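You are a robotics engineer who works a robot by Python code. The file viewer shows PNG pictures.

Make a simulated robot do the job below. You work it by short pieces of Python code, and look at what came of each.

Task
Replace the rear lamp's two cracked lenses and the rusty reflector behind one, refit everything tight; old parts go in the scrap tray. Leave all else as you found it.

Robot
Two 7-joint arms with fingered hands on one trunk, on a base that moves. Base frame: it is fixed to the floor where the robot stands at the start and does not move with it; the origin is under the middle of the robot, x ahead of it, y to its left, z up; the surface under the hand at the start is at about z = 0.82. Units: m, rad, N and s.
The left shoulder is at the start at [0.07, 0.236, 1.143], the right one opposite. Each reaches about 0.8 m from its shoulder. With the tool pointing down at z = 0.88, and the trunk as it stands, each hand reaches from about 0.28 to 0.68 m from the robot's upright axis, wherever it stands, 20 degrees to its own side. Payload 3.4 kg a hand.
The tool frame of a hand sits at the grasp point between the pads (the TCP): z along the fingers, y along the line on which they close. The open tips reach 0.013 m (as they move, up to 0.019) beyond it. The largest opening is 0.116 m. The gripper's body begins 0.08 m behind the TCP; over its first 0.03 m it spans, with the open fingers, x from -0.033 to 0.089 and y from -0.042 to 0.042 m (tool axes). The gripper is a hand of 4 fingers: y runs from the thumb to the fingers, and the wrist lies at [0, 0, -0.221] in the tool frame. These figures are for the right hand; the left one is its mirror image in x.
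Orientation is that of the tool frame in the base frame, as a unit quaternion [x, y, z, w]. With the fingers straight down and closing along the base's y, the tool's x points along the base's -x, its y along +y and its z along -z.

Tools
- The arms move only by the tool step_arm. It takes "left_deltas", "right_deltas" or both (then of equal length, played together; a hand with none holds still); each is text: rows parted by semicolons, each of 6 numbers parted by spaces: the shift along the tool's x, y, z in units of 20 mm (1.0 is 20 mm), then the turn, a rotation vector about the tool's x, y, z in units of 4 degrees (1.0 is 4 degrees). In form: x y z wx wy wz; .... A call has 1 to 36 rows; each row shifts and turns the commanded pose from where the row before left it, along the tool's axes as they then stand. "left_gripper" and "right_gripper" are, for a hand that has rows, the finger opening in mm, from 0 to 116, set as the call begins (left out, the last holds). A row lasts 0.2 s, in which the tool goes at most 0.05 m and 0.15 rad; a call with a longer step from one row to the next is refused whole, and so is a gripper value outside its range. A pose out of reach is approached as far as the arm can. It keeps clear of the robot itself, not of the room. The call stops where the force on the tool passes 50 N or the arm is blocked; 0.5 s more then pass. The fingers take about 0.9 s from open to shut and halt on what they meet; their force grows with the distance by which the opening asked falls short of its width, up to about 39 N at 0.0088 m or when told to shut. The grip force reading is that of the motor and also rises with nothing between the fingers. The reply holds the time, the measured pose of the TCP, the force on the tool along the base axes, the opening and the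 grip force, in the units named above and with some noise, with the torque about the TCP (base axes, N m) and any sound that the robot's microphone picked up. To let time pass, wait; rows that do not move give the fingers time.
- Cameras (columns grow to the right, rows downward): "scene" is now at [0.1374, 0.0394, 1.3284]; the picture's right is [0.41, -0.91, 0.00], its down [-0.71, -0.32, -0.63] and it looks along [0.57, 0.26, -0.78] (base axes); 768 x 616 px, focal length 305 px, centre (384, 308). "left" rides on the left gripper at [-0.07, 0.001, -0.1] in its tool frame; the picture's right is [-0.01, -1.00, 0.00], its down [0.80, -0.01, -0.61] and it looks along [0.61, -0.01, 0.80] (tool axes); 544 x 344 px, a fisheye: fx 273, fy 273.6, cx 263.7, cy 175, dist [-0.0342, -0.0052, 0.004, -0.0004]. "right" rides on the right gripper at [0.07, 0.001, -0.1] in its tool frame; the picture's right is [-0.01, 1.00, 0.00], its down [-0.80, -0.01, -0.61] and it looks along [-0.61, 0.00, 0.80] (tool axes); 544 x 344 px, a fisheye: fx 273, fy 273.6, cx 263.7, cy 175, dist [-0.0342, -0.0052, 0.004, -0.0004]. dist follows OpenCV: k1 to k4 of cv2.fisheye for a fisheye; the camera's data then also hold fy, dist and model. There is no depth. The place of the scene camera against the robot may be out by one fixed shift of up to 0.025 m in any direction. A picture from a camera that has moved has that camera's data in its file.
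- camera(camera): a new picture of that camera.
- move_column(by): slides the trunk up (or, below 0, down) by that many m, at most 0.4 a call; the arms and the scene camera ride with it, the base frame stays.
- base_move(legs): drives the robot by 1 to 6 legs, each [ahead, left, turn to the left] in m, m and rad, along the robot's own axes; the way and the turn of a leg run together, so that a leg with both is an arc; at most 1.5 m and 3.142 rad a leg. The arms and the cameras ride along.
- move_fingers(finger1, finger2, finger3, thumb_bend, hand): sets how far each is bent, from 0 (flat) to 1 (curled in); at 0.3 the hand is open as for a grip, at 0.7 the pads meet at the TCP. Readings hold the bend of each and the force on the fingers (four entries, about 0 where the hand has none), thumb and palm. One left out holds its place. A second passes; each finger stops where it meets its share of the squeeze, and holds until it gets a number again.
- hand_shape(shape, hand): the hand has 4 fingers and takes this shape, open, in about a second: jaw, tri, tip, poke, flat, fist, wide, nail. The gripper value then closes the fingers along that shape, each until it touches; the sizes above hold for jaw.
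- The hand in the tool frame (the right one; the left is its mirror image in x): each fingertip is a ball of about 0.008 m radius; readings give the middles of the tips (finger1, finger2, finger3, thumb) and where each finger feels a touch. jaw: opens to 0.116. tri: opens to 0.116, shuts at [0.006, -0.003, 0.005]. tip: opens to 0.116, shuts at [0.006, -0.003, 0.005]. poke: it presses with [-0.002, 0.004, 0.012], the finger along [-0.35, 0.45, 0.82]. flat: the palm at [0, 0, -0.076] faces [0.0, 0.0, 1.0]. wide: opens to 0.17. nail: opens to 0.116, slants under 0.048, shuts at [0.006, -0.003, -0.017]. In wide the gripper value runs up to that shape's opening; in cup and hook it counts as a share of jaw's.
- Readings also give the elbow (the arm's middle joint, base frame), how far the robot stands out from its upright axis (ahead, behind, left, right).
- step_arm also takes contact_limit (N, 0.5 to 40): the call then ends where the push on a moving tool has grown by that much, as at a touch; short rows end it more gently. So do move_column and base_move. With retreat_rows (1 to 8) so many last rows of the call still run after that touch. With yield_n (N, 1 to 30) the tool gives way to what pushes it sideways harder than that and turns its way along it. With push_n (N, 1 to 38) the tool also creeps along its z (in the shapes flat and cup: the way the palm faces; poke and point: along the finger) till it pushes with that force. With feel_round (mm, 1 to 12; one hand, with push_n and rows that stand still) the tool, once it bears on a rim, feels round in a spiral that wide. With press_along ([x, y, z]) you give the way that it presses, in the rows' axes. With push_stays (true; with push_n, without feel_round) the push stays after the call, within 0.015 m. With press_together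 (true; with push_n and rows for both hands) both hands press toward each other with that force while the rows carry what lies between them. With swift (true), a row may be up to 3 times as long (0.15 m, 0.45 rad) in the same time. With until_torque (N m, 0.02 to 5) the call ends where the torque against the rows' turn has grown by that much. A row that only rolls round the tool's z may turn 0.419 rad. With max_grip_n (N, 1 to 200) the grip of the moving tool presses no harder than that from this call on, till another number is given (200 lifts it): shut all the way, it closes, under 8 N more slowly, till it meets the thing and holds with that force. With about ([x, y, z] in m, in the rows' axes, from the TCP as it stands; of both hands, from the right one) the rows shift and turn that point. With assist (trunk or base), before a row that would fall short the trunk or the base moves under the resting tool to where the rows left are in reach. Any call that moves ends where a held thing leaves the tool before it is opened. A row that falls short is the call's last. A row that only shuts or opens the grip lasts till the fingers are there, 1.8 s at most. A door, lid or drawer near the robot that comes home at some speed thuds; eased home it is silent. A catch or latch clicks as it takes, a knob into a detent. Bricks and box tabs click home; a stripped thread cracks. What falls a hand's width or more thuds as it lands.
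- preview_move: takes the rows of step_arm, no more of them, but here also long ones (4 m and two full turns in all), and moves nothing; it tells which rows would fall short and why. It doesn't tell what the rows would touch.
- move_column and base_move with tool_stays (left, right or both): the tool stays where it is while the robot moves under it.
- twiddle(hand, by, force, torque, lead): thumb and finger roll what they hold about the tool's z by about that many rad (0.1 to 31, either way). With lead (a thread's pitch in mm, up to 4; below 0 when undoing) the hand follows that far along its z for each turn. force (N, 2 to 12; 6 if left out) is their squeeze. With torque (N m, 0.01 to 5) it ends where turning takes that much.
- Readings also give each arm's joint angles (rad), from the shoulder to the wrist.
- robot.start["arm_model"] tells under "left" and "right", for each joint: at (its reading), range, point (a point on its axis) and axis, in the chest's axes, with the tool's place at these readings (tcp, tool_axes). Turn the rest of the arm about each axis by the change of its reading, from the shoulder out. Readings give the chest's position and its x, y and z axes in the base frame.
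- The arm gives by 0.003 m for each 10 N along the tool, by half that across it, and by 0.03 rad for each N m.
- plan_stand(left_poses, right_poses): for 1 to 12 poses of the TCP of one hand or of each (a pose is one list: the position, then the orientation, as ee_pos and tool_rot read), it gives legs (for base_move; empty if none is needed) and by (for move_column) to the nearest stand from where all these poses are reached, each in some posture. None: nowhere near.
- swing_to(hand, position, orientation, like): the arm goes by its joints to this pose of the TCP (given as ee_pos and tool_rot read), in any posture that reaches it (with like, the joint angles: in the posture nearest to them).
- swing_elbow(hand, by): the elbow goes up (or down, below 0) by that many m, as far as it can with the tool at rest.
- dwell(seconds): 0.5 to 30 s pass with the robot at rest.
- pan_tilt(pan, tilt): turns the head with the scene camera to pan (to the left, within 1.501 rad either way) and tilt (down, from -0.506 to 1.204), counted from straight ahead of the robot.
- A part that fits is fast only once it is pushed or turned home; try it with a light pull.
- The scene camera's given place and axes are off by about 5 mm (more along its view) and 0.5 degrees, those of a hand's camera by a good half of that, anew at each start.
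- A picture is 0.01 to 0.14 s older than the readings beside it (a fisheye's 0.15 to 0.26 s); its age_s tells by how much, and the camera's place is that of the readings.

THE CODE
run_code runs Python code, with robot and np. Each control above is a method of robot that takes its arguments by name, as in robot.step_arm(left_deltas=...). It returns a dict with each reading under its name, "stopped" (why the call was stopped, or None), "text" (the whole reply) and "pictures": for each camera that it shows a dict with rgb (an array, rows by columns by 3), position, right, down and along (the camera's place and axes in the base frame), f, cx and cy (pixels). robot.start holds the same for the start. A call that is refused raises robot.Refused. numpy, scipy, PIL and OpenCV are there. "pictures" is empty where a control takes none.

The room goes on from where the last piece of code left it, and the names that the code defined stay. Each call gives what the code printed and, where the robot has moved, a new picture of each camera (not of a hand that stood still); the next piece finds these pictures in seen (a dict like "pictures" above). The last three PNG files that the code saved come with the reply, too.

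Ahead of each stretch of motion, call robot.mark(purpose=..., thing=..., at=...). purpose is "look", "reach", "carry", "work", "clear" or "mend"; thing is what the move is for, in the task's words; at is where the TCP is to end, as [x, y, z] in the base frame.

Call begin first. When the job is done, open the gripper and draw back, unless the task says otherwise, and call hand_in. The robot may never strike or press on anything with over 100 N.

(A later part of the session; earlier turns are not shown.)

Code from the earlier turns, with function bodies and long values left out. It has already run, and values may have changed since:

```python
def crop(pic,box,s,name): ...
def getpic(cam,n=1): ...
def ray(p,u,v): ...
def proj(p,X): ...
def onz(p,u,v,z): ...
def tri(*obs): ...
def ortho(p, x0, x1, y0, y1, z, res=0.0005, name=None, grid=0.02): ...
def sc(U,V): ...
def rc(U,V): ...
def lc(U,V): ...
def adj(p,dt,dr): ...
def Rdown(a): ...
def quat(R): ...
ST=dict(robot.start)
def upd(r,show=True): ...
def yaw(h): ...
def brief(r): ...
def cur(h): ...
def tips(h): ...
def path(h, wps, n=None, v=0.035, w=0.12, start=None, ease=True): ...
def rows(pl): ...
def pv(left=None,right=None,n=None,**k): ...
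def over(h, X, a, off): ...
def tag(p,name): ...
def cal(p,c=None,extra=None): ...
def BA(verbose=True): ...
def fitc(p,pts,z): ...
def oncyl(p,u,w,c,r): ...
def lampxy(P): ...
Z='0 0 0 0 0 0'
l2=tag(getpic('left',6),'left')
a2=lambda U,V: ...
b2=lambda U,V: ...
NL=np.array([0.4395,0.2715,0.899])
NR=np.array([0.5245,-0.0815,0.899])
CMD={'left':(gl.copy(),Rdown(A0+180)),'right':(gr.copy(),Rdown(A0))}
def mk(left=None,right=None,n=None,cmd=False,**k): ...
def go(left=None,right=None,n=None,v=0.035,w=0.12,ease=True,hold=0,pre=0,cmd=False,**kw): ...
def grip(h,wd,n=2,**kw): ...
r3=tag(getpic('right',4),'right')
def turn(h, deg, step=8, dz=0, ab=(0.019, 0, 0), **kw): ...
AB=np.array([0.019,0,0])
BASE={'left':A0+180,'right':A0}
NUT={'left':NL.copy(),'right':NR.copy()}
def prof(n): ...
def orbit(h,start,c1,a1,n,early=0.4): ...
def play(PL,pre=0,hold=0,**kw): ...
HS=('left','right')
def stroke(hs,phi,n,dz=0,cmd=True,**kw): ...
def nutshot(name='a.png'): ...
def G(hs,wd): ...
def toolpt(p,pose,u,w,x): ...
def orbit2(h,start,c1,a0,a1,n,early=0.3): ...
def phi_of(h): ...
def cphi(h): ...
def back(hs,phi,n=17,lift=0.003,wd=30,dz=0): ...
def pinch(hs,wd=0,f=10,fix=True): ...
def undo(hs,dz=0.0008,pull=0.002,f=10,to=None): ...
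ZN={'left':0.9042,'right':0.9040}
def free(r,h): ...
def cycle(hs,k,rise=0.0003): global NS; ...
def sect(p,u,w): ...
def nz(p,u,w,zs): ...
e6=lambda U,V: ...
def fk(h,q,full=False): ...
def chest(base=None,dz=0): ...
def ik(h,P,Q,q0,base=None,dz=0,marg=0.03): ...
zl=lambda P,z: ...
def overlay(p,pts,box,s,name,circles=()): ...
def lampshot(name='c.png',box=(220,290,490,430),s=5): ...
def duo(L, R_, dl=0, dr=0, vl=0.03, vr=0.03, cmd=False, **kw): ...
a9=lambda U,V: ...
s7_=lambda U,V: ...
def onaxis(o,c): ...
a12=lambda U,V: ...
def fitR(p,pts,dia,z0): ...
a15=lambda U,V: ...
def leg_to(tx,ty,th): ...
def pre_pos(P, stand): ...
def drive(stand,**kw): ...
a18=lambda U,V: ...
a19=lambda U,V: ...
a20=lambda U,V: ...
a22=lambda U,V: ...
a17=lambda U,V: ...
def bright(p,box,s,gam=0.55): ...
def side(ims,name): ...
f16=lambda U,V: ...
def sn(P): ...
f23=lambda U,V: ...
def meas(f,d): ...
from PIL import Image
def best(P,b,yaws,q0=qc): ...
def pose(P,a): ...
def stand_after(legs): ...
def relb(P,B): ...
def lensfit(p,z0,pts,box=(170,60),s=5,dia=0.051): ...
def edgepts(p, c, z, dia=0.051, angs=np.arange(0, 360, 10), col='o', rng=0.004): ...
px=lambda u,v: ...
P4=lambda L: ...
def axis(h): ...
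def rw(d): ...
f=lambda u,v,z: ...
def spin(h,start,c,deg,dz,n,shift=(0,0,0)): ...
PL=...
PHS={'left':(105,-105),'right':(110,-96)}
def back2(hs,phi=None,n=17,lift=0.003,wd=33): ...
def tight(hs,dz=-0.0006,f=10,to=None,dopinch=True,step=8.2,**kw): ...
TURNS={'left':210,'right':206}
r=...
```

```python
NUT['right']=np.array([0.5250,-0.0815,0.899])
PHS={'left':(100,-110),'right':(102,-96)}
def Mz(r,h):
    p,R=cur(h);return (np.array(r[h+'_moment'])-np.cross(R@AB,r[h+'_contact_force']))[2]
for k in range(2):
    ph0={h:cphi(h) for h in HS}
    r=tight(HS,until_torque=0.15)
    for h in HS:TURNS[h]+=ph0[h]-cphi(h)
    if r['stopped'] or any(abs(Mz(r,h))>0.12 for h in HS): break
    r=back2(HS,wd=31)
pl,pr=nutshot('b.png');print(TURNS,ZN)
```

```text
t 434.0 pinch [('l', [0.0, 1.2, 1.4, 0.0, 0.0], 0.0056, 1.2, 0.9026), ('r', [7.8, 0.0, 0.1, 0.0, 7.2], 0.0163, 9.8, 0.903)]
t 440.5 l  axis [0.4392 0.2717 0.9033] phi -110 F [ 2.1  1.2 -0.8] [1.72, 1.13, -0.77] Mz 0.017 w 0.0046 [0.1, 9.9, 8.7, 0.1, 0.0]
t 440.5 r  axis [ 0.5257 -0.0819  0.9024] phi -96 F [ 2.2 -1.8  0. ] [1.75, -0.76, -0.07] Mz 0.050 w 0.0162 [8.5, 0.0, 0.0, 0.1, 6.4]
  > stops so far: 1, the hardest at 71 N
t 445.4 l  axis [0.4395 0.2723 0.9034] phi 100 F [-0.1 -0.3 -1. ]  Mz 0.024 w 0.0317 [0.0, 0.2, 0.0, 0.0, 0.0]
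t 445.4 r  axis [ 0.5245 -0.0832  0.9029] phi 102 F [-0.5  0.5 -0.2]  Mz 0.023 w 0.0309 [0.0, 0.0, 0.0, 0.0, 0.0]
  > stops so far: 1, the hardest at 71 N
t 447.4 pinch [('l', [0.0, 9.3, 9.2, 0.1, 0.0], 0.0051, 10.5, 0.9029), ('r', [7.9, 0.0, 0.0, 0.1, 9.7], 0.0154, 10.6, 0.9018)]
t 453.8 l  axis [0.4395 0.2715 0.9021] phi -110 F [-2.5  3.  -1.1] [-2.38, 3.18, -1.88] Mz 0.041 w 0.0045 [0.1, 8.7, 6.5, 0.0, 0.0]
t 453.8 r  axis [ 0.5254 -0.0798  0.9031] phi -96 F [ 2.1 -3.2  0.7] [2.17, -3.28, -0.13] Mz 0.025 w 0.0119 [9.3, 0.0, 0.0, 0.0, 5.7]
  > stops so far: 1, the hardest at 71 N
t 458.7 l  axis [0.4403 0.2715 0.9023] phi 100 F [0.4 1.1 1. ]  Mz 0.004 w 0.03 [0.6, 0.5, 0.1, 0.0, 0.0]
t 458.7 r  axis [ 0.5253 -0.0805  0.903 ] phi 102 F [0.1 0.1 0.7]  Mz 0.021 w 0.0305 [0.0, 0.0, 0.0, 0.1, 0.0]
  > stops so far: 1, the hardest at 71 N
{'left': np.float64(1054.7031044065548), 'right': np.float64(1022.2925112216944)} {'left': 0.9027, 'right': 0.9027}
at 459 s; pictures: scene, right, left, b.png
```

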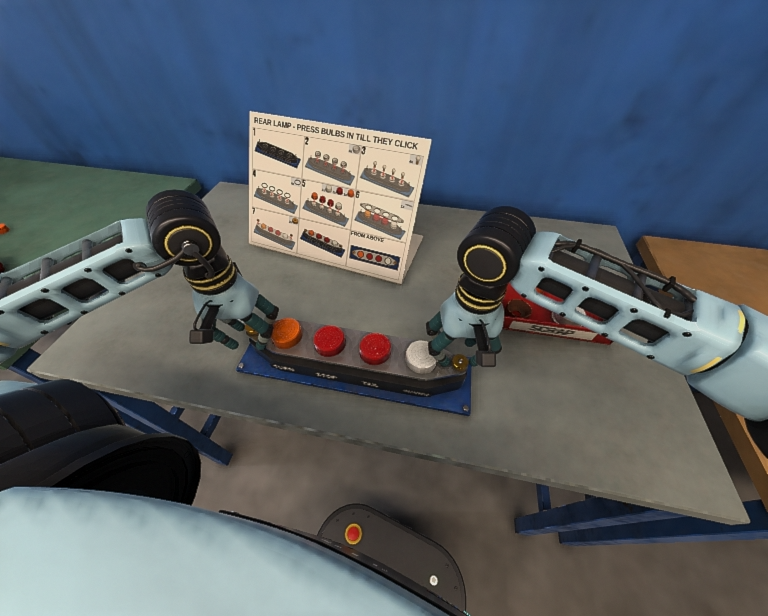

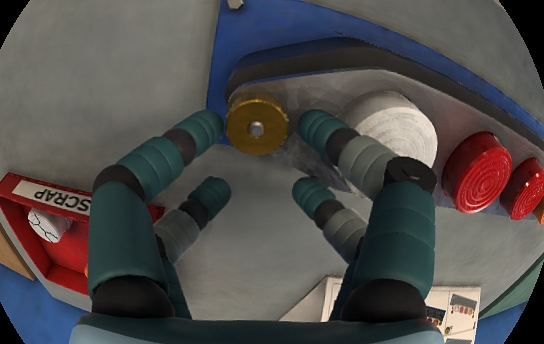

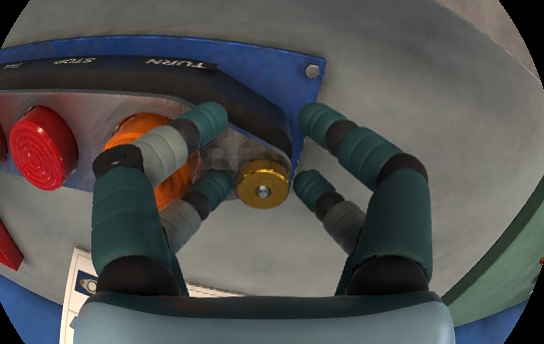

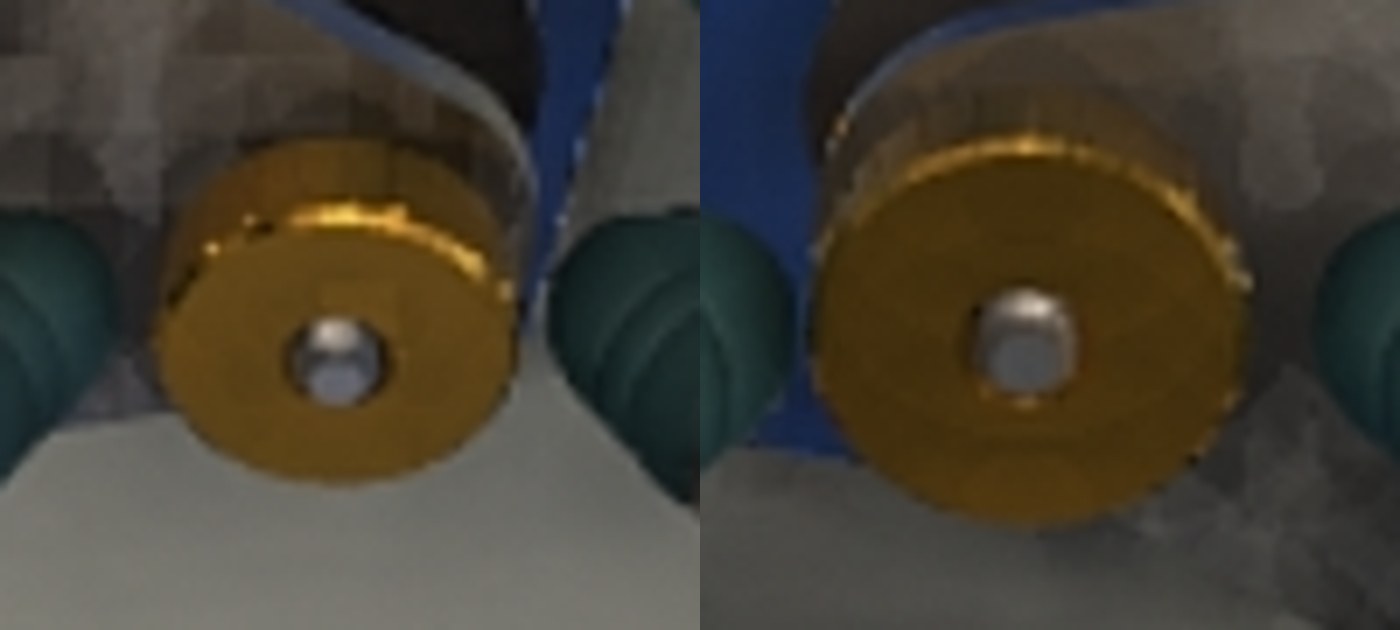

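```python
PHS={'left':(97,-110),'right':(102,-96)}
for k in range(2):
    ph0={h:cphi(h) for h in HS}
    r=tight(HS,until_torque=0.15)
    for h in HS:TURNS[h]+=ph0[h]-cphi(h)
    if r['stopped'] or any(abs(Mz(r,h))>0.11 for h in HS): break
    r=back2(HS,wd=31)
pl,pr=nutshot('b.png');print(TURNS,ZN)
```

```text
t 463.8 pinch [('l', [0.0, 7.7, 8.8, 0.0, 0.0], 0.0047, 10.1, 0.9021), ('r', [7.3, 0.0, 0.0, 0.1, 8.8], 0.015, 9.7, 0.9032)]
t 469.9 l  axis [0.4397 0.2726 0.9032] phi -110 F [-3.7  1.  -2.4] [-3.1, 1.84, -1.68] Mz 0.001 w 0.0045 [0.0, 8.9, 7.4, 0.1, 0.0]
t 469.9 r  axis [ 0.5243 -0.0812  0.9025] phi -97 F [ 2.2 -3.8  0.3] [0.76, -3.64, 0.24] Mz 0.047 w 0.0127 [9.6, 0.0, 0.0, 0.0, 6.0]
  > stops so far: 1, the hardest at 71 N
t 476.4 l  axis [0.4412 0.2718 0.9026] phi 97 F [-0.6  0.3  0.4]  Mz 0.001 w 0.0305 [0.1, 0.6, 0.0, 0.0, 0.0]
t 476.4 r  axis [ 0.5262 -0.0823  0.903 ] phi 102 F [0.1 0.1 0.6]  Mz -0.009 w 0.0307 [0.9, 0.0, 0.0, 0.1, 0.0]
  > stops so far: 1, the hardest at 71 N
t 478.4 pinch [('l', [0.0, 8.0, 7.6, 0.0, 0.1], 0.0066, 10.0, 0.9017), ('r', [9.7, 0.0, 0.0, 0.0, 9.8], 0.0131, 10.7, 0.9027)]
t 484.4 l  axis [0.4383 0.2712 0.9017] phi -110 F [ 2.2  2.1 -1.3] [1.38, 3.02, -1.3] Mz 0.014 w 0.0046 [0.0, 8.9, 5.5, 0.0, 0.0]
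t 484.4 r  axis [ 0.5256 -0.0812  0.9019] phi -96 F [ 2.1 -2.9  1.1] [2.39, -2.54, 1.09] Mz 0.040 w 0.011 [9.2, 0.0, 0.0, 0.1, 7.5]
  > stops so far: 1, the hardest at 71 N
t 489.2 l  axis [0.4374 0.2706 0.9028] phi 97 F [-0.5  0.8  1. ]  Mz -0.038 w 0.0303 [0.0, 0.6, 0.1, 0.0, 0.0]
t 489.2 r  axis [ 0.5257 -0.0801  0.9032] phi 102 F [1.9 0.  2.2]  Mz -0.075 w 0.0303 [1.0, 2.2, 0.0, 0.0, 0.0]
  > stops so far: 1, the hardest at 71 N
{'left': np.float64(1471.786790646644), 'right': np.float64(1418.3004848280766)} {'left': 0.9027, 'right': 0.9027}
at 489 s; pictures: scene, left, b.png
```

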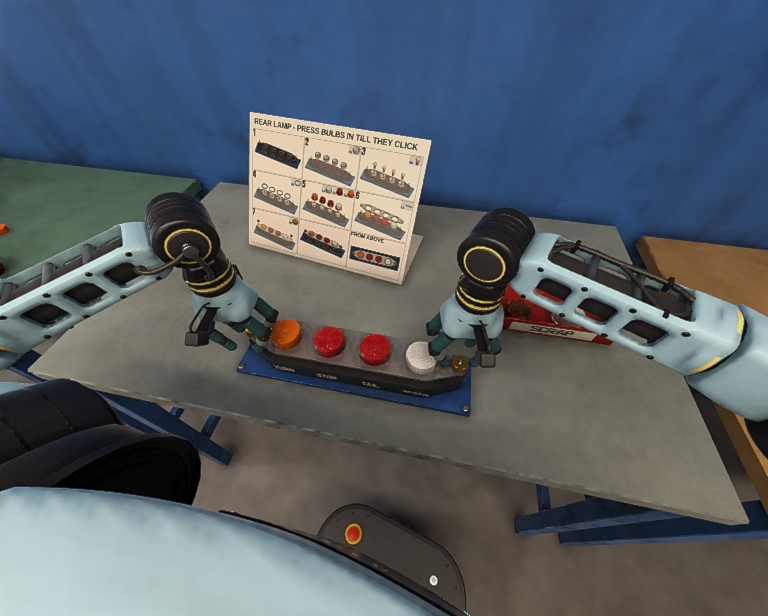

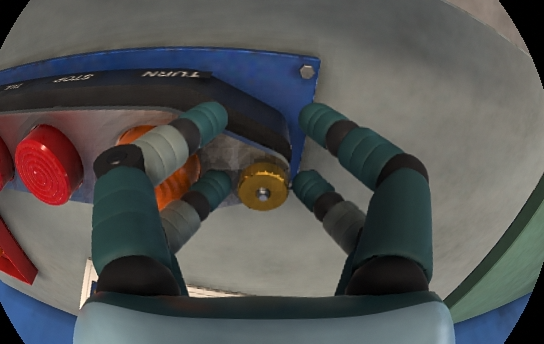

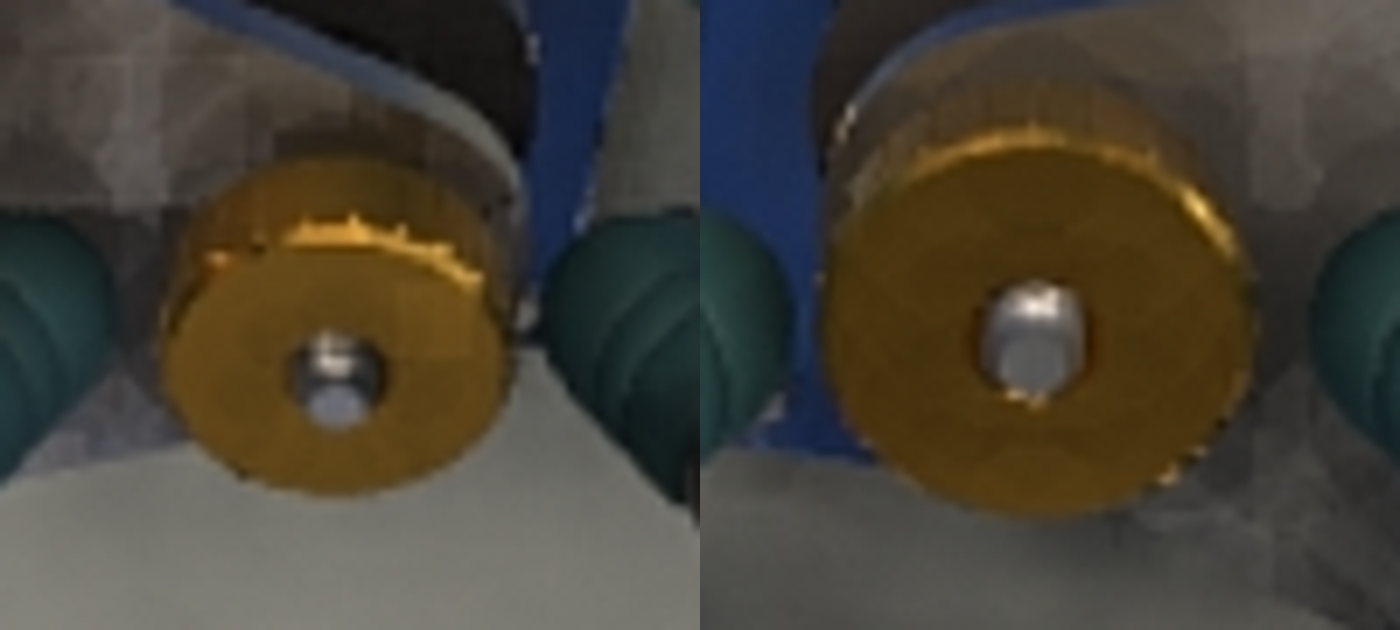

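```python
PG={k:v for k,v in globals().items() if isinstance(v,dict) and 'rgb' in v and 'position' in v}
for k,v in PG.items(): print(k,v.get('cam'),np.round(v['position'],3),end=' | ')
```

```text
s0 scene [0.137 0.039 1.328] | r0 right [ 0.402 -0.046  1.122] | l0 left [0.458 0.418 1.198] | s0c None [0.134 0.021 1.34 ] | r0c None [ 0.402 -0.046  1.12 ] | l0c None [0.459 0.417 1.2  ] | ps scene [ 0.257 -0.055  1.331] | s1 scene [0.138 0.039 1.328] | r1 right [ 0.514 -0.019  1.035] | l1 left [0.421 0.332 1.034] | p right [0.494 0.046 0.998] | r2 right [ 0.509 -0.015  1.003] | l2 left [0.421 0.339 1.001] | pr right [ 0.48  -0.101  1.002] | r3 right [ 0.514 -0.032  1.   ] | r4 right [ 0.505 -0.034  1.001] | r5 right [ 0.477 -0.066  1.001] | l6 left [0.346 0.448 0.934] | r6 right [ 0.508 -0.153  0.933] | L9 left [0.361 0.228 1.027] | R9 right [ 0.48  -0.104  1.025] | pl left [0.354 0.24  1.002] | l7 left [0.346 0.448 0.984] | r7 right [ 0.507 -0.152  0.984] | q right [ 0.482 -0.108  1.013] | l8 left [0.467 0.164 1.024] | s3 scene [ 0.262 -0.056  1.327] | l9 left [0.468 0.164 1.008] | l10 left [0.465 0.162 0.984] | s_b0 scene [ 0.262 -0.056  1.327] | s4 scene [ 0.262 -0.056  1.327] | s5 scene [ 0.262 -0.056  1.327] | l11 left [0.466 0.163 1.015] | s6 scene [ 0.261 -0.054  1.326] | r8 right [0.494 0.047 1.039] | r_lg right [0.493 0.047 0.997] | s7 scene [ 0.262 -0.055  1.327] | r9 right [0.498 0.029 1.035] | r10 right [0.499 0.029 0.994] | r_bg right [0.499 0.029 0.994] | r11 right [0.5   0.029 0.998] | r12 right [0.499 0.029 1.056] | s8 scene [ 0.261 -0.054  1.327] | r13 right [0.625 0.025 0.966] | s9 scene [ 0.261 -0.054  1.327] | r14 right [0.622 0.026 0.963] | r_bp right [0.622 0.026 0.963] | r15 right [0.496 0.048 1.   ] | r16 right [0.493 0.048 0.984] | r17 right [0.495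 0.049 0.995] | s10 scene [ 0.261 -0.054  1.326] | s11 scene [ 0.261 -0.055  1.328] | r18 right [0.456 0.491 0.974] | s12 scene [0.217 0.273 1.328] | r19 right [0.457 0.492 0.974] | s13 scene [0.217 0.273 1.328] | r20 right [0.504 0.538 0.968] | r21 right [0.507 0.539 0.942] | r22 right [0.494 0.051 1.024] | r23 right [0.493 0.049 0.988] | pic right [0.494 0.048 0.988] | r24 right [0.494 0.05  1.026] | s14 scene [0.231 0.32  1.329] | r25 right [0.624 0.025 0.992] | r26 right [0.624 0.026 0.964] | r27 right [0.625 0.024 0.964] | r28 right [0.5   0.031 1.027] | r29 right [0.499 0.029 0.998] | r_lg1 right [0.44  0.281 0.997] | pp left [0.466 0.163 1.024] | pw right [0.494 0.046 1.03 ] | pb left [0.358 0.229 1.013] |
at 489 s; pictures: none, as the robot has not moved
```

```python
def cutat(p,P,w=40,s=7):
    u=proj(cal(p),P);u=np.round(u).astype(int);return Image.fromarray(p['rgb']).crop((u[0]-w,u[1]-w,u[0]+w,u[1]+w)).resize((2*w*s,2*w*s),Image.LANCZOS)
pl=tag(getpic('left',5),'left');pr=tag(getpic('right',5),'right')
W=Image.new('RGB',(1120,1120))
for i,(pp,N) in enumerate(((l2,NL),(pl,NL),(r3,NR),(pr,NR))): W.paste(cutat(pp,zl(N,0.898)),((i%2)*560,(i//2)*560))
W.save('a.png')
```

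```text
at 489 s; pictures: a.png
```

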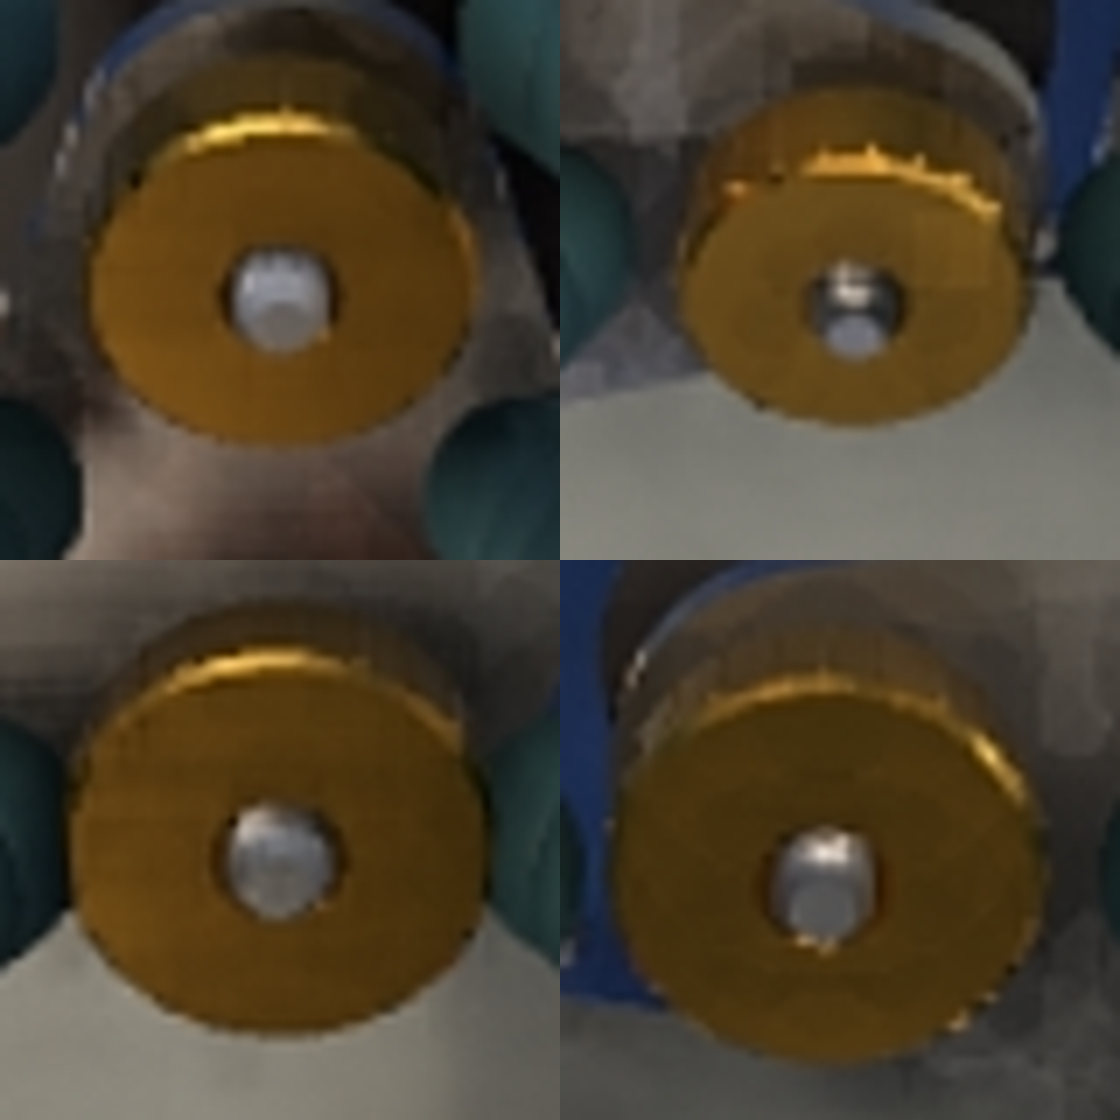

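```python
ph0={h:cphi(h) for h in HS}
r=tight(HS,f=12,step=6.4,until_torque=0.14)
for h in HS:TURNS[h]+=ph0[h]-cphi(h);print(h,r[h+'_moment'],r[h+'_fingertips'],r[h+'_touch'])
pl,pr=nutshot('b.png');print(TURNS,ZN)
```

```text
t 491.7 pinch [('l', [0.0, 11.1, 11.4, 0.1, 0.0], 0.0063, 12.0, 0.9022), ('r', [11.3, 0.0, 0.1, 0.0, 10.0], 0.0161, 11.8, 0.9024)]
t 496.8 l stopped in row 23 (left hand): the torque grew by the amount asked; the commanded pose is now the measured one axis [0.4404 0.2722 0.9029] phi -31 F [ 1.8  5.6 -1.1]  Mz -0.061 w 0.0051 [0.0, 9.6, 10.5, 0.0, 0.0]
t 496.8 r stopped in row 23 (left hand): the torque grew by the amount asked; the commanded pose is now the measured one axis [ 0.5255 -0.08    0.902 ] phi -21 F [ 1.  -3.  -0.6]  Mz 0.076 w 0.0134 [9.1, 0.0, 0.0, 0.0, 8.4]
  > stops so far: 1, the hardest at 71 N
  > stopped in row 23 (left hand): the torque grew by the amount asked; the commanded pose is now the measured one
left [0.01, -0.01, -0.06] [[-0.0188, 0.0029, 0.0039], [0.0192, 0.0159, 0.0029], [0.0183, -0.0125, 0.0032], [-0.019, -0.0054, 0.0028]] [None, [0.0193, 0.0143, 0.0033], [0.0192, -0.0115, 0.003], None]
right [-0.05, 0.0, 0.05] [[0.019, 0.0133, 0.0028], [-0.019, 0.0032, 0.0035], [-0.0189, -0.0052, 0.0042], [0.018, -0.0154, 0.003]] [[0.0181, 0.0102, 0.003], None, None, [0.0188, -0.013, 0.0035]]
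{'left': np.float64(1599.380798291254), 'right': np.float64(1540.895723901079)} {'left': 0.9027, 'right': 0.9027}
at 497 s; pictures: scene, right, left, b.png
```

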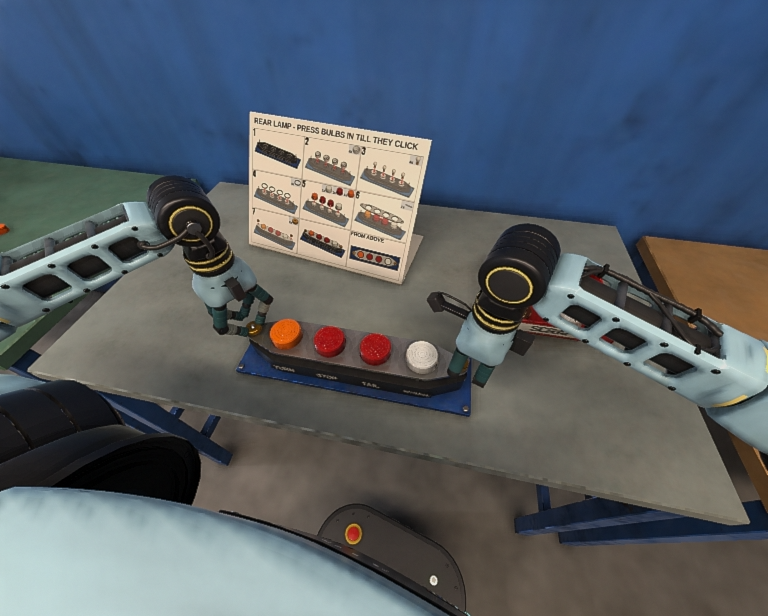

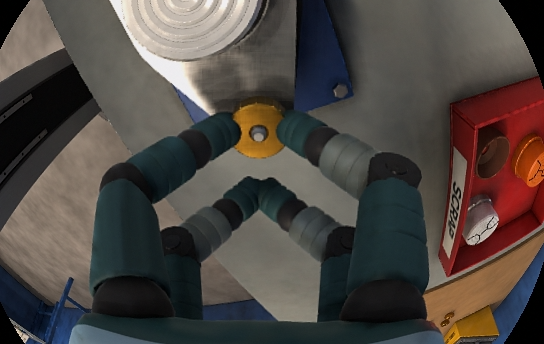

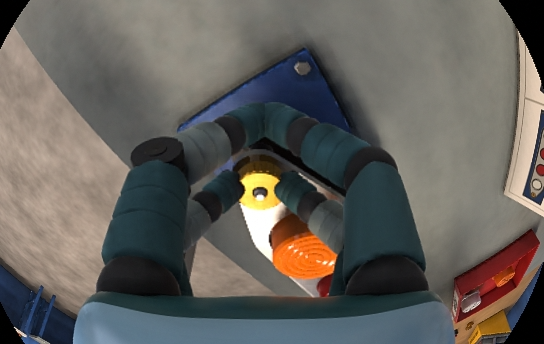

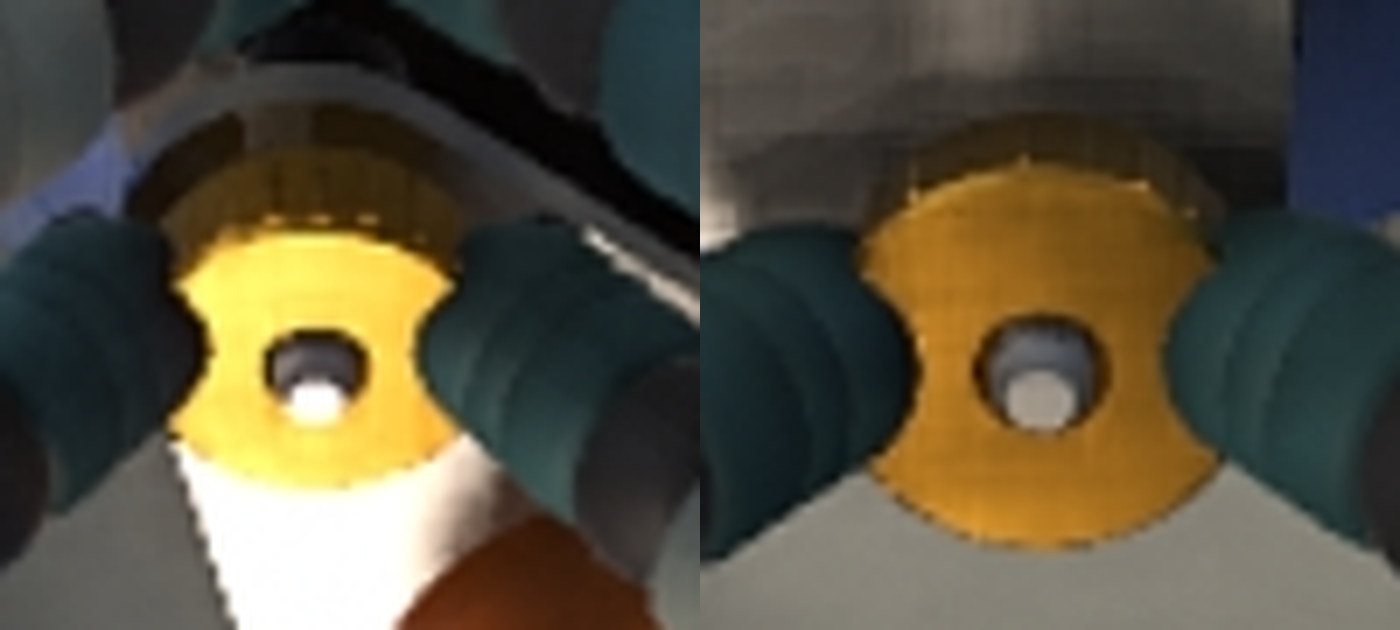

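```python
r=robot.camera(camera='left');print([k for k in r if k!='pictures']);print(r['text'][:600])
```

```text
['stopped', 'text', 'taken']
taken
at 497 s; pictures: none, as the robot has not moved
```

```python
def nudge(hs,deg,dz=0,n=4,**kw):
    PL={h:orbit2(h,CMD[h],np.r_[NUT[h][:2],(CMD[h][0]+CMD[h][1]@AB)[2]+dz],BASE[h]+cphi(h),BASE[h]+cphi(h)-deg,n) for h in hs}
    r=play(PL,hold=2,**kw)
    for h in hs: print('    ',h,'M',r[h+'_moment'],'cmd phi %.1f'%cphi(h),'yaw lag %.2f'%((yaw(h)-BASE[h]-cphi(h)+180)%360-180),r[h+'_fingertips'])
    return r
r=nudge(HS,18,dz=-0.0008)
for h in HS:TURNS[h]+=18
pl,pr=nutshot('b.png')
```

```text
t 498.1 l  axis [0.4431 0.2743 0.9022] phi -49 F [6.4 7.2 0.7] [6.02, 7.76, 0.96] Mz 0.030 w 0.0046 [0.0, 8.4, 9.5, 0.0, 0.0]
t 498.1 r  axis [ 0.5268 -0.0823  0.9005] phi -38 F [1.9 0.7 0.2] [2.12, -0.44, 1.6] Mz -0.013 w 0.0135 [9.7, 0.0, 0.1, 0.0, 7.9]
  > stops so far: 1, the hardest at 71 N
     left M [-0.14, 0.1, 0.05] cmd phi -48.6 yaw lag -0.25 [[-0.0188, 0.0029, 0.0039], [0.019, 0.014, 0.0032], [0.0183, -0.0125, 0.0032], [-0.019, -0.0054, 0.0028]]
     right M [0.01, 0.0, -0.04] cmd phi -38.6 yaw lag 0.15 [[0.019, 0.0133, 0.0028], [-0.0187, 0.0007, 0.0008], [-0.0188, -0.0068, 0.0054], [0.0194, -0.0147, 0.0034]]
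at 498 s; pictures: scene, right, left, b.png
```

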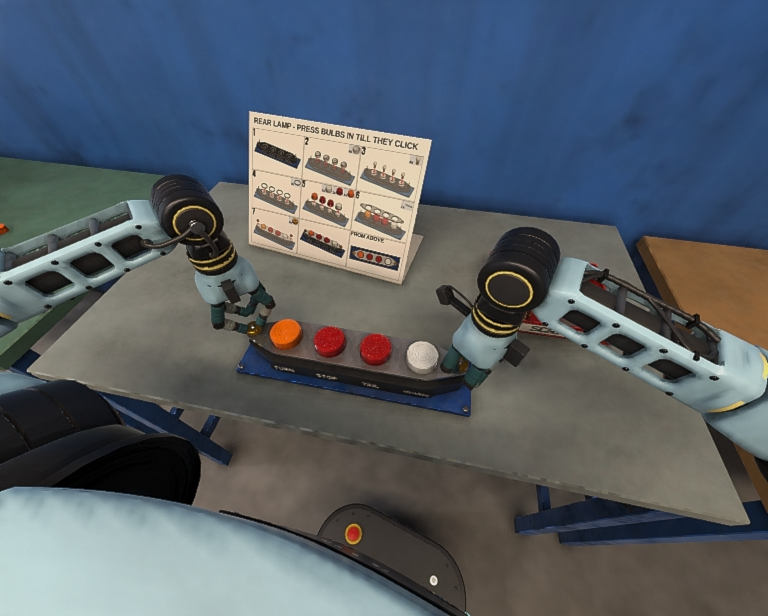

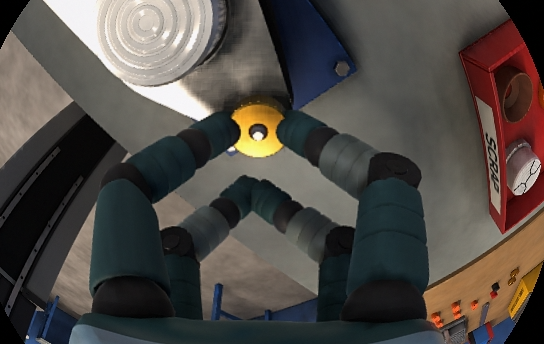

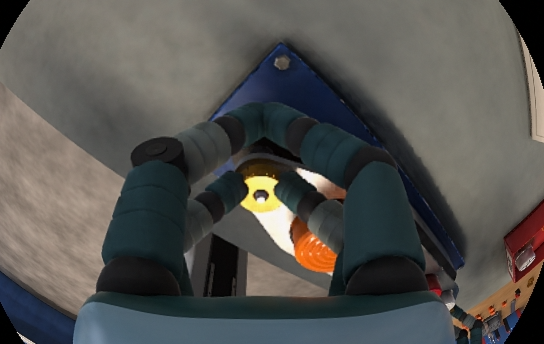

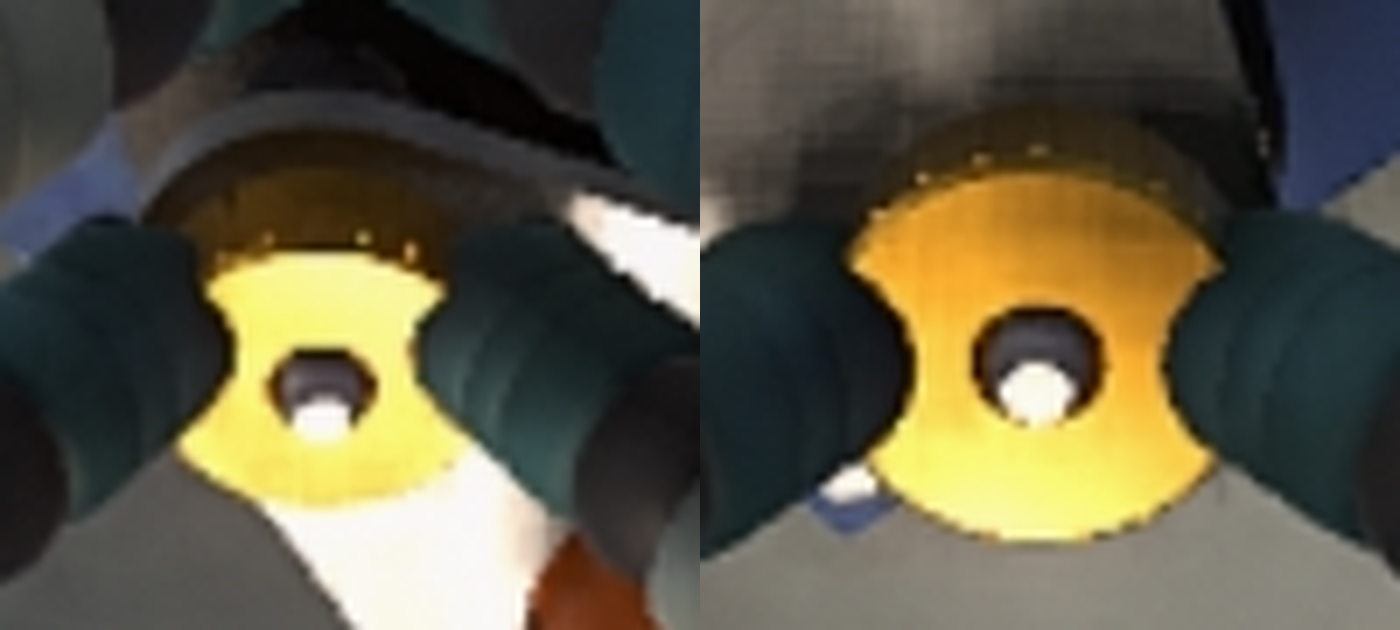

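```python
ZN['left']=ZN['right']=0.9030
r=back2(HS,phi={'left':45,'right':55},n=9,wd=32)
pl,pr=nutshot('b.png')
for h,p,px_ in (('left',pl,None),('right',pr,None)): print(h,axis(h),proj(cal(p),zl(axis(h),0.8987)))
```

```text
t 502.8 l  axis [0.4394 0.2723 0.9037] phi 45 F [-0.8 -0.3 -0.2]  Mz 0.023 w 0.03 [0.0, 0.0, 0.0, 0.0, 0.1]
t 502.8 r  axis [ 0.5249 -0.0812  0.9013] phi 55 F [-0.6  0.2 -0.2]  Mz -0.021 w 0.0314 [0.0, 0.0, 0.0, 0.0, 0.0]
  > stops so far: 1, the hardest at 71 N
left [0.4394 0.2723 0.9037] [263.2762 186.603 ]
right [ 0.5249 -0.0812  0.9013] [263.4869 127.8571]
at 503 s; pictures: scene, right, left, b.png
```

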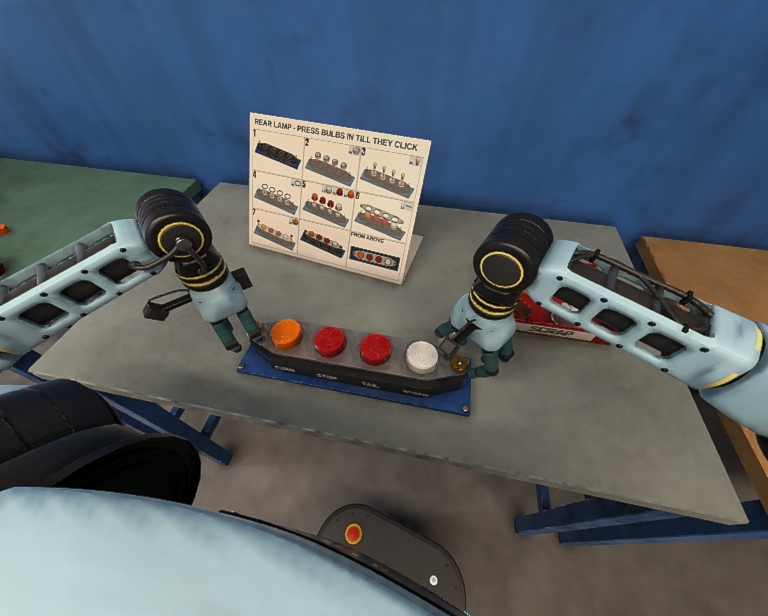

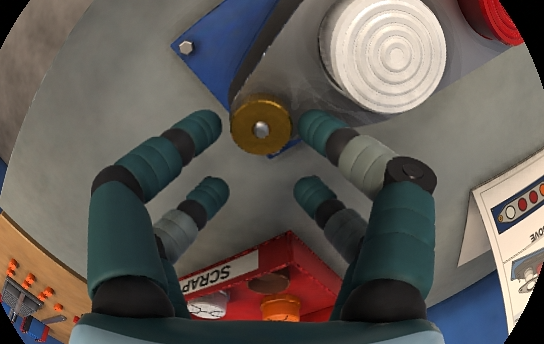

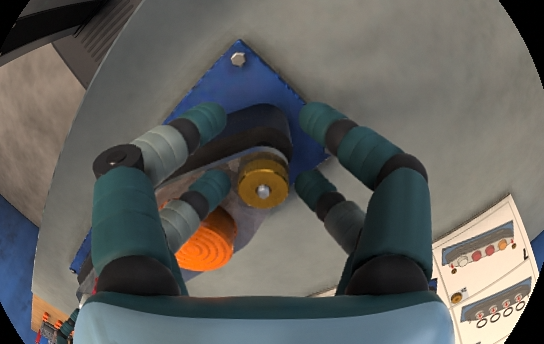

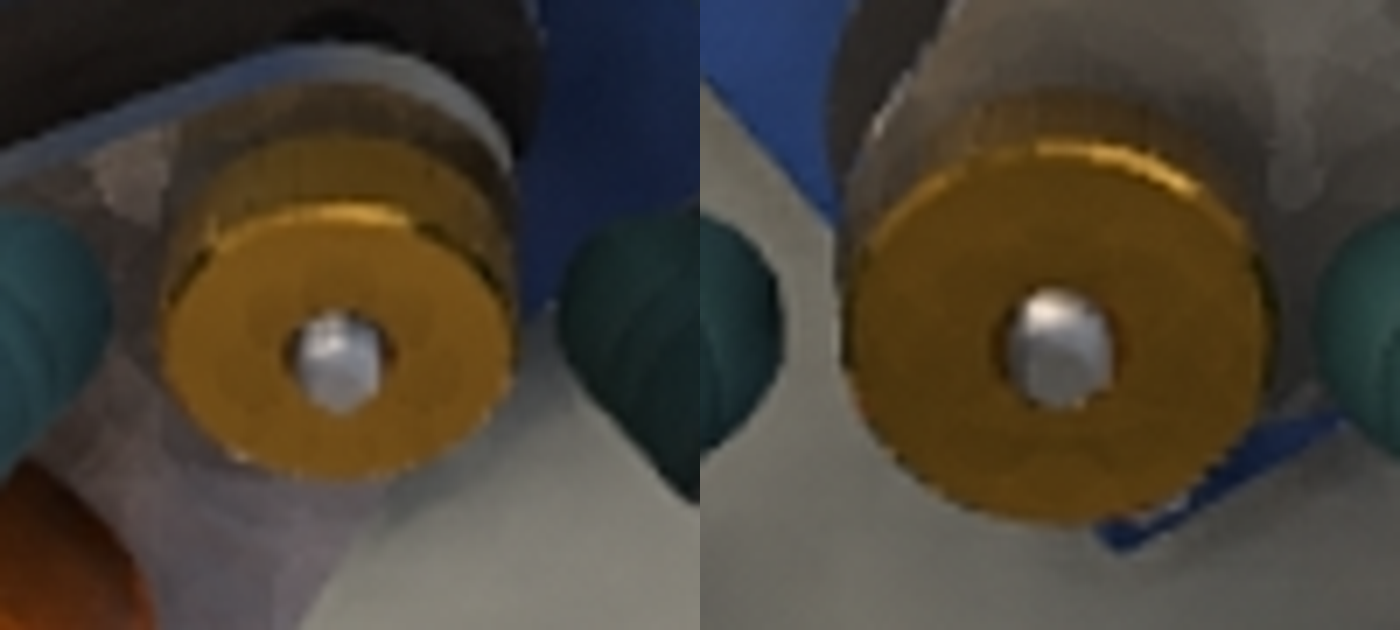

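```python
r=upd(robot.step_arm(left_deltas=rw([0.001,0,0.0017])+('; '+Z)*7,left_gripper=0,max_grip_n=13),False)
print(r['stopped'],r['left_finger forces'],r['left_fingertips'],r['left_touch'],r['left_contact_force'],axis('left'))
y0=yaw('left')
r=turn('left',100,step=4,until_torque=0.2);print('turned',y0-yaw('left'),r['left_fingertips'],r['left_touch'])
CMD['left']=cur('left')
pl,pr=nutshot('b.png')
```

```text
None [0.0, 11.4, 10.8, 0.0, 0.1, 0.0] [[-0.0187, 0.0046, 0.0044], [0.0196, 0.012, 0.0024], [0.0191, -0.0145, 0.0037], [-0.019, -0.0026, 0.0029]] [None, [0.0173, 0.0095, 0.0026], [0.0184, -0.0127, 0.0042], None] [8.2, -4.2, -0.5] [0.443  0.2685 0.9018]
t 508.5 left stop stopped in row 11 (left hand): the torque grew by the amount asked; the commanded pose is now the measured one axis [0.44   0.2649 0.9013] yaw -160.6 F [ 2.9 -8.9  6.7] M@nut [-0.111 -0.238  0.164] w 0.0015 g 13.2 [0.1, 0.0, 0.1, 0.0, 0.1, 0.1]
  > stops so far: 1, the hardest at 71 N
  > stopped in row 11 (left hand): the torque grew by the amount asked; the commanded pose is now the measured one
Traceback (most recent call last):
  File "code161", line 4, in <module>
    r=turn('left',100,step=4,until_torque=0.2);print('turned',y0-yaw('left'),r['left_fingertips'],r['left_touch'])
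                                                                                                  ~^^^^^^^^^^^^^^
KeyError: 'left_touch'
at 509 s; pictures: scene, left
```

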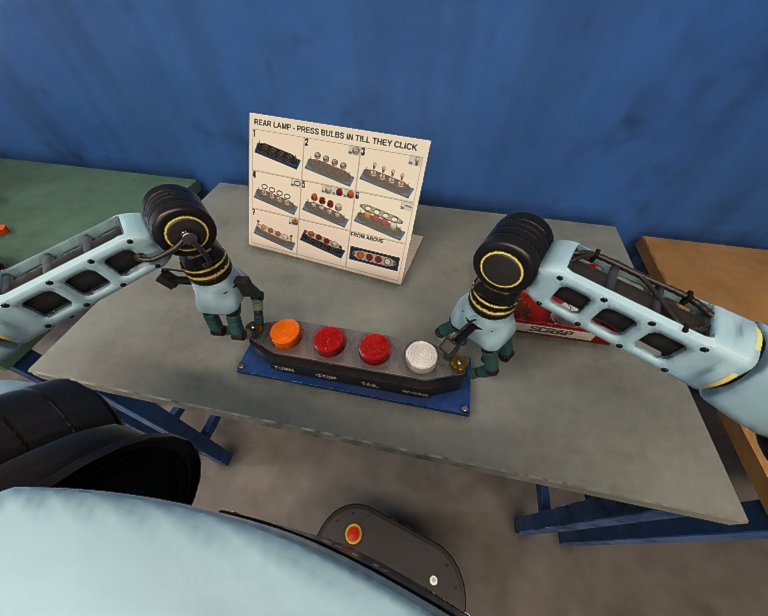

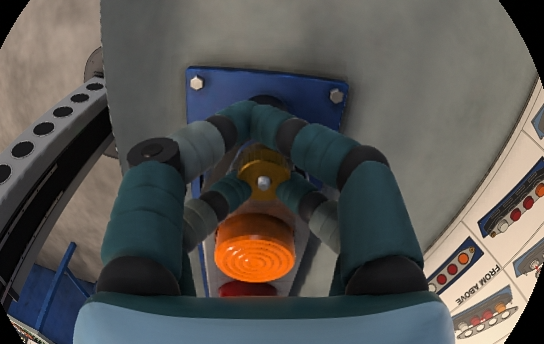

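```python
print(ST['text'])
pl,pr=nutshot('b.png')
ps=tag(getpic('scene',6),'scene');crop(ps,(205,290,305,365),10,'a.png')
```

```text
t: 508.5
left_ee_pos: [0.4337, 0.2828, 0.9011]
left_tool_rot: [0.816, -0.578, 0.003, 0.003]
left_contact_force: [2.9, -8.9, 6.7]
left_moment: [-0.23, -0.28, 0.16]
left_width: 0.0015
left_gripper_force: 13.2
left_shape: tip
left_bend: [0.7, 0.68, 0.67, 0.73]
left_finger forces: [0.1, 0.0, 0.1, 0.0, 0.1, 0.1]
left_fingertips: [[-0.0193, 0.0071, 0.0063], [0.0196, 0.012, 0.0024], [0.0187, -0.0139, 0.0034], [-0.0187, 0.0001, 0.0019]]
left_joint angles: [-0.686, 1.234, 0.707, 2.313, -1.761, 1.731, 0.834]
left_elbow: [0.1554, 0.4041, 1.0765]
right_ee_pos: [0.5419, -0.0899, 0.9032]
right_tool_rot: [0.186, 0.983, 0.004, -0.001]
right_contact_force: [0.1, -0.9, 0.5]
right_moment: [0.01, 0.02, 0.02]
right_width: 0.0314
right_gripper_force: 0.1
right_shape: tip
right_bend: [0.59, 0.59, 0.59, 0.59]
right_finger forces: [0.0, 0.1, 0.1, 0.0, 0.1, 0.1]
right_fingertips: [[0.019, 0.0237, 0.0038], [-0.0193, 0.0245, 0.0049], [-0.0188, -0.0234, 0.0049], [0.0177, -0.0247, 0.0048]]
right_joint angles: [1.377, 0.302, -1.436, 1.7, 1.396, -1.662, 0.19]
right_elbow: [0.4562, -0.3815, 1.0989]
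left joints allow a turn about the tool's z of: [3.84, -2.269]
trunk travel left (down, up): [-0.654, 0.286]
robot x, y, heading: [0.1152, -0.0965, 0.009]
stands out: [0.472, 0.263, 0.571, 0.349]
chest position: [0.1215, -0.0967, 1.1471]
chest axes: [[1.0, 0.0089, -0.0013], [-0.0089, 1.0, 0.0003], [0.0013, -0.0003, 1.0]]
head pan, tilt: [0.426, 0.89]
stops so far: 1, the hardest at 71 N
stopped in row 11 (left hand): the torque grew by the amount asked; the commanded pose is now the measured one
at 509 s; pictures: b.png, a.png
```

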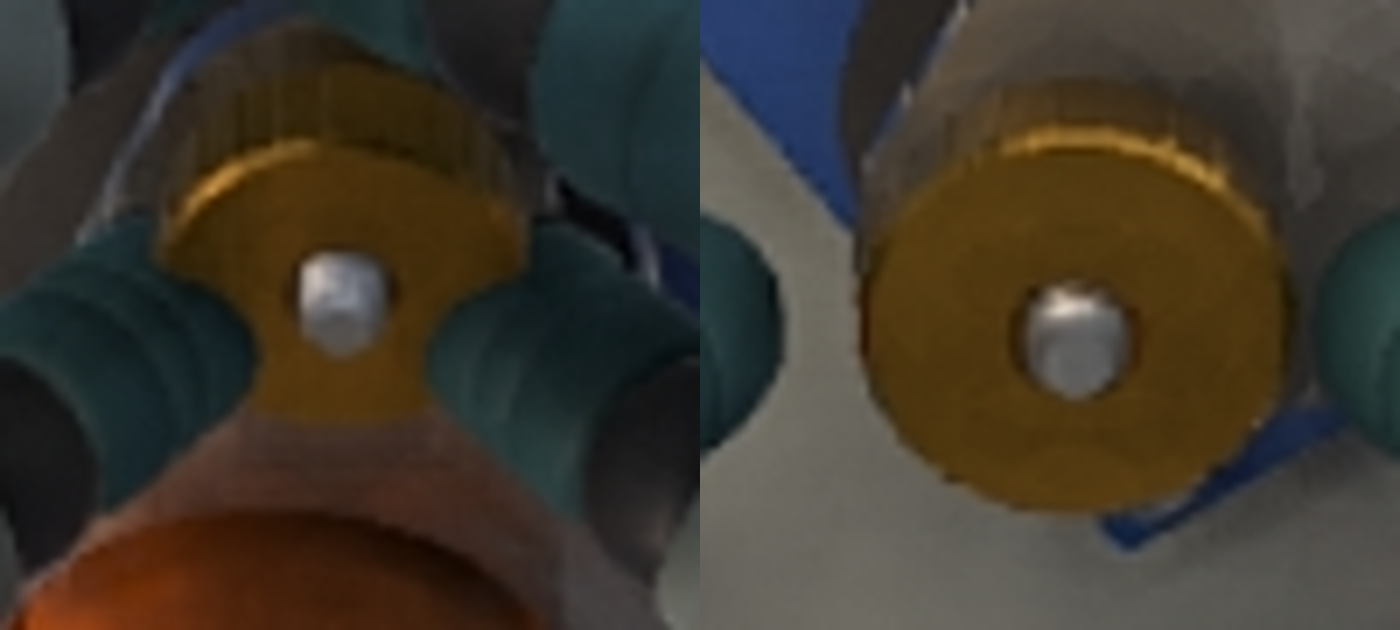

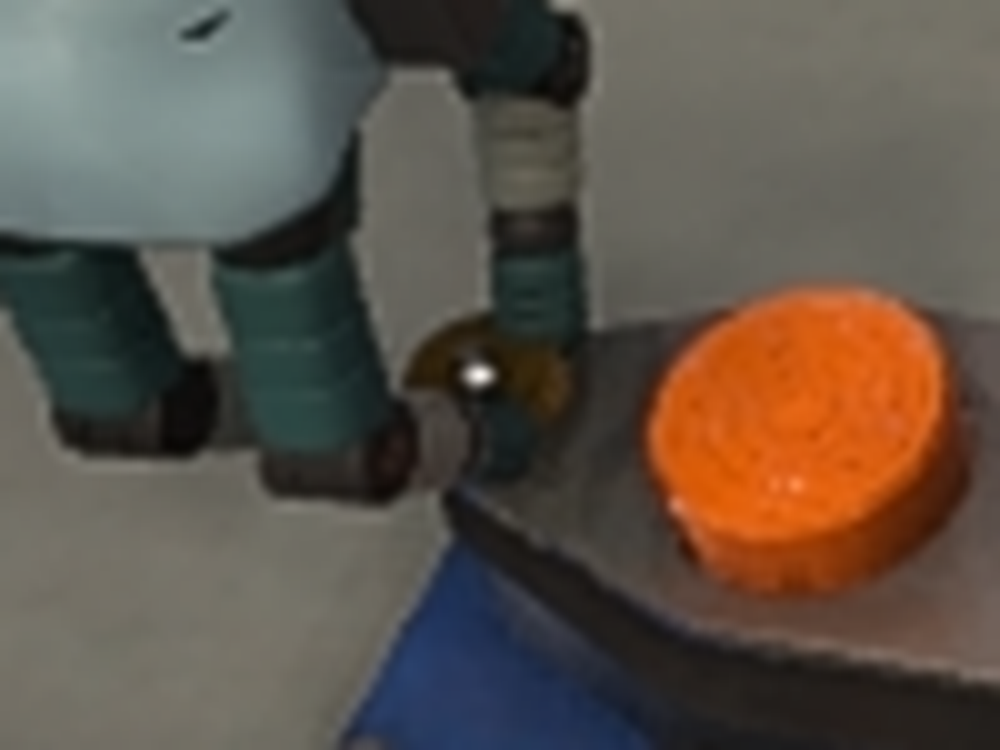

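```python
CMD['left']=cur('left');CMD['right']=cur('right')
a=yaw('left')
oL=orbit2('left',CMD['left'],zl(NUT['left'],0.9033),a,a,8,early=0.9)
oR=orbit2('right',CMD['right'],zl(NUT['right'],0.9022),yaw('right'),yaw('right'),8,early=0.3)
r=play({'left':oL,'right':oR},pre=1,left_gripper=32,right_gripper=0,max_grip_n=9.5)
print(r['right_fingertips'],r.get('right_touch'))
y0=yaw('right')
r=turn('right',144,step=8,until_torque=0.16);print('turned',y0-yaw('right'),r['right_fingertips'],r.get('right_touch'))
CMD['right']=cur('right')
pl,pr=nutshot('b.png')
```

```text
t 511.7 l  axis [0.4401 0.2752 0.9044] phi 6 F [ 0.4  0.1 -0.3]  Mz -0.038 w 0.033 [0.0, 0.0, 0.1, 0.0, 0.0]
t 511.7 r  axis [ 0.5257 -0.081   0.9015] phi 55 F [-0.5 -0.7  0. ]  Mz -0.016 w 0.0092 [7.7, 0.0, 0.1, 0.0, 8.2]
  > stops so far: 1, the hardest at 71 N
[[0.0191, 0.0127, 0.0045], [-0.0193, 0.0036, 0.0035], [-0.0195, -0.0049, 0.0036], [0.0188, -0.0148, 0.0039]] [[0.0192, 0.0111, 0.0032], None, None, [0.0198, -0.0134, 0.0037]]
t 515.3 right stop stopped in row 9 (right hand): the torque grew by the amount asked; the commanded pose is now the measured one axis [ 0.5245 -0.081   0.9026] yaw 5.3 F [1.7 0.  0.2] M@nut [-0.014 -0.01   0.052] w 0.0091 g 10.0 [8.3, 0.0, 0.1, 0.1, 7.4, 0.0]
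  > stops so far: 1, the hardest at 71 N
  > stopped in row 9 (right hand): the torque grew by the amount asked; the commanded pose is now the measured one
turned 63.169277341278644 [[0.0195, 0.0135, 0.0044], [-0.0185, 0.0027, 0.0054], [-0.0184, -0.0043, 0.0044], [0.0176, -0.014, 0.0037]] [[0.018, 0.0123, 0.0045], None, None, [0.0192, -0.0125, 0.0046]]
at 515 s; pictures: scene, right, left, b.png
```

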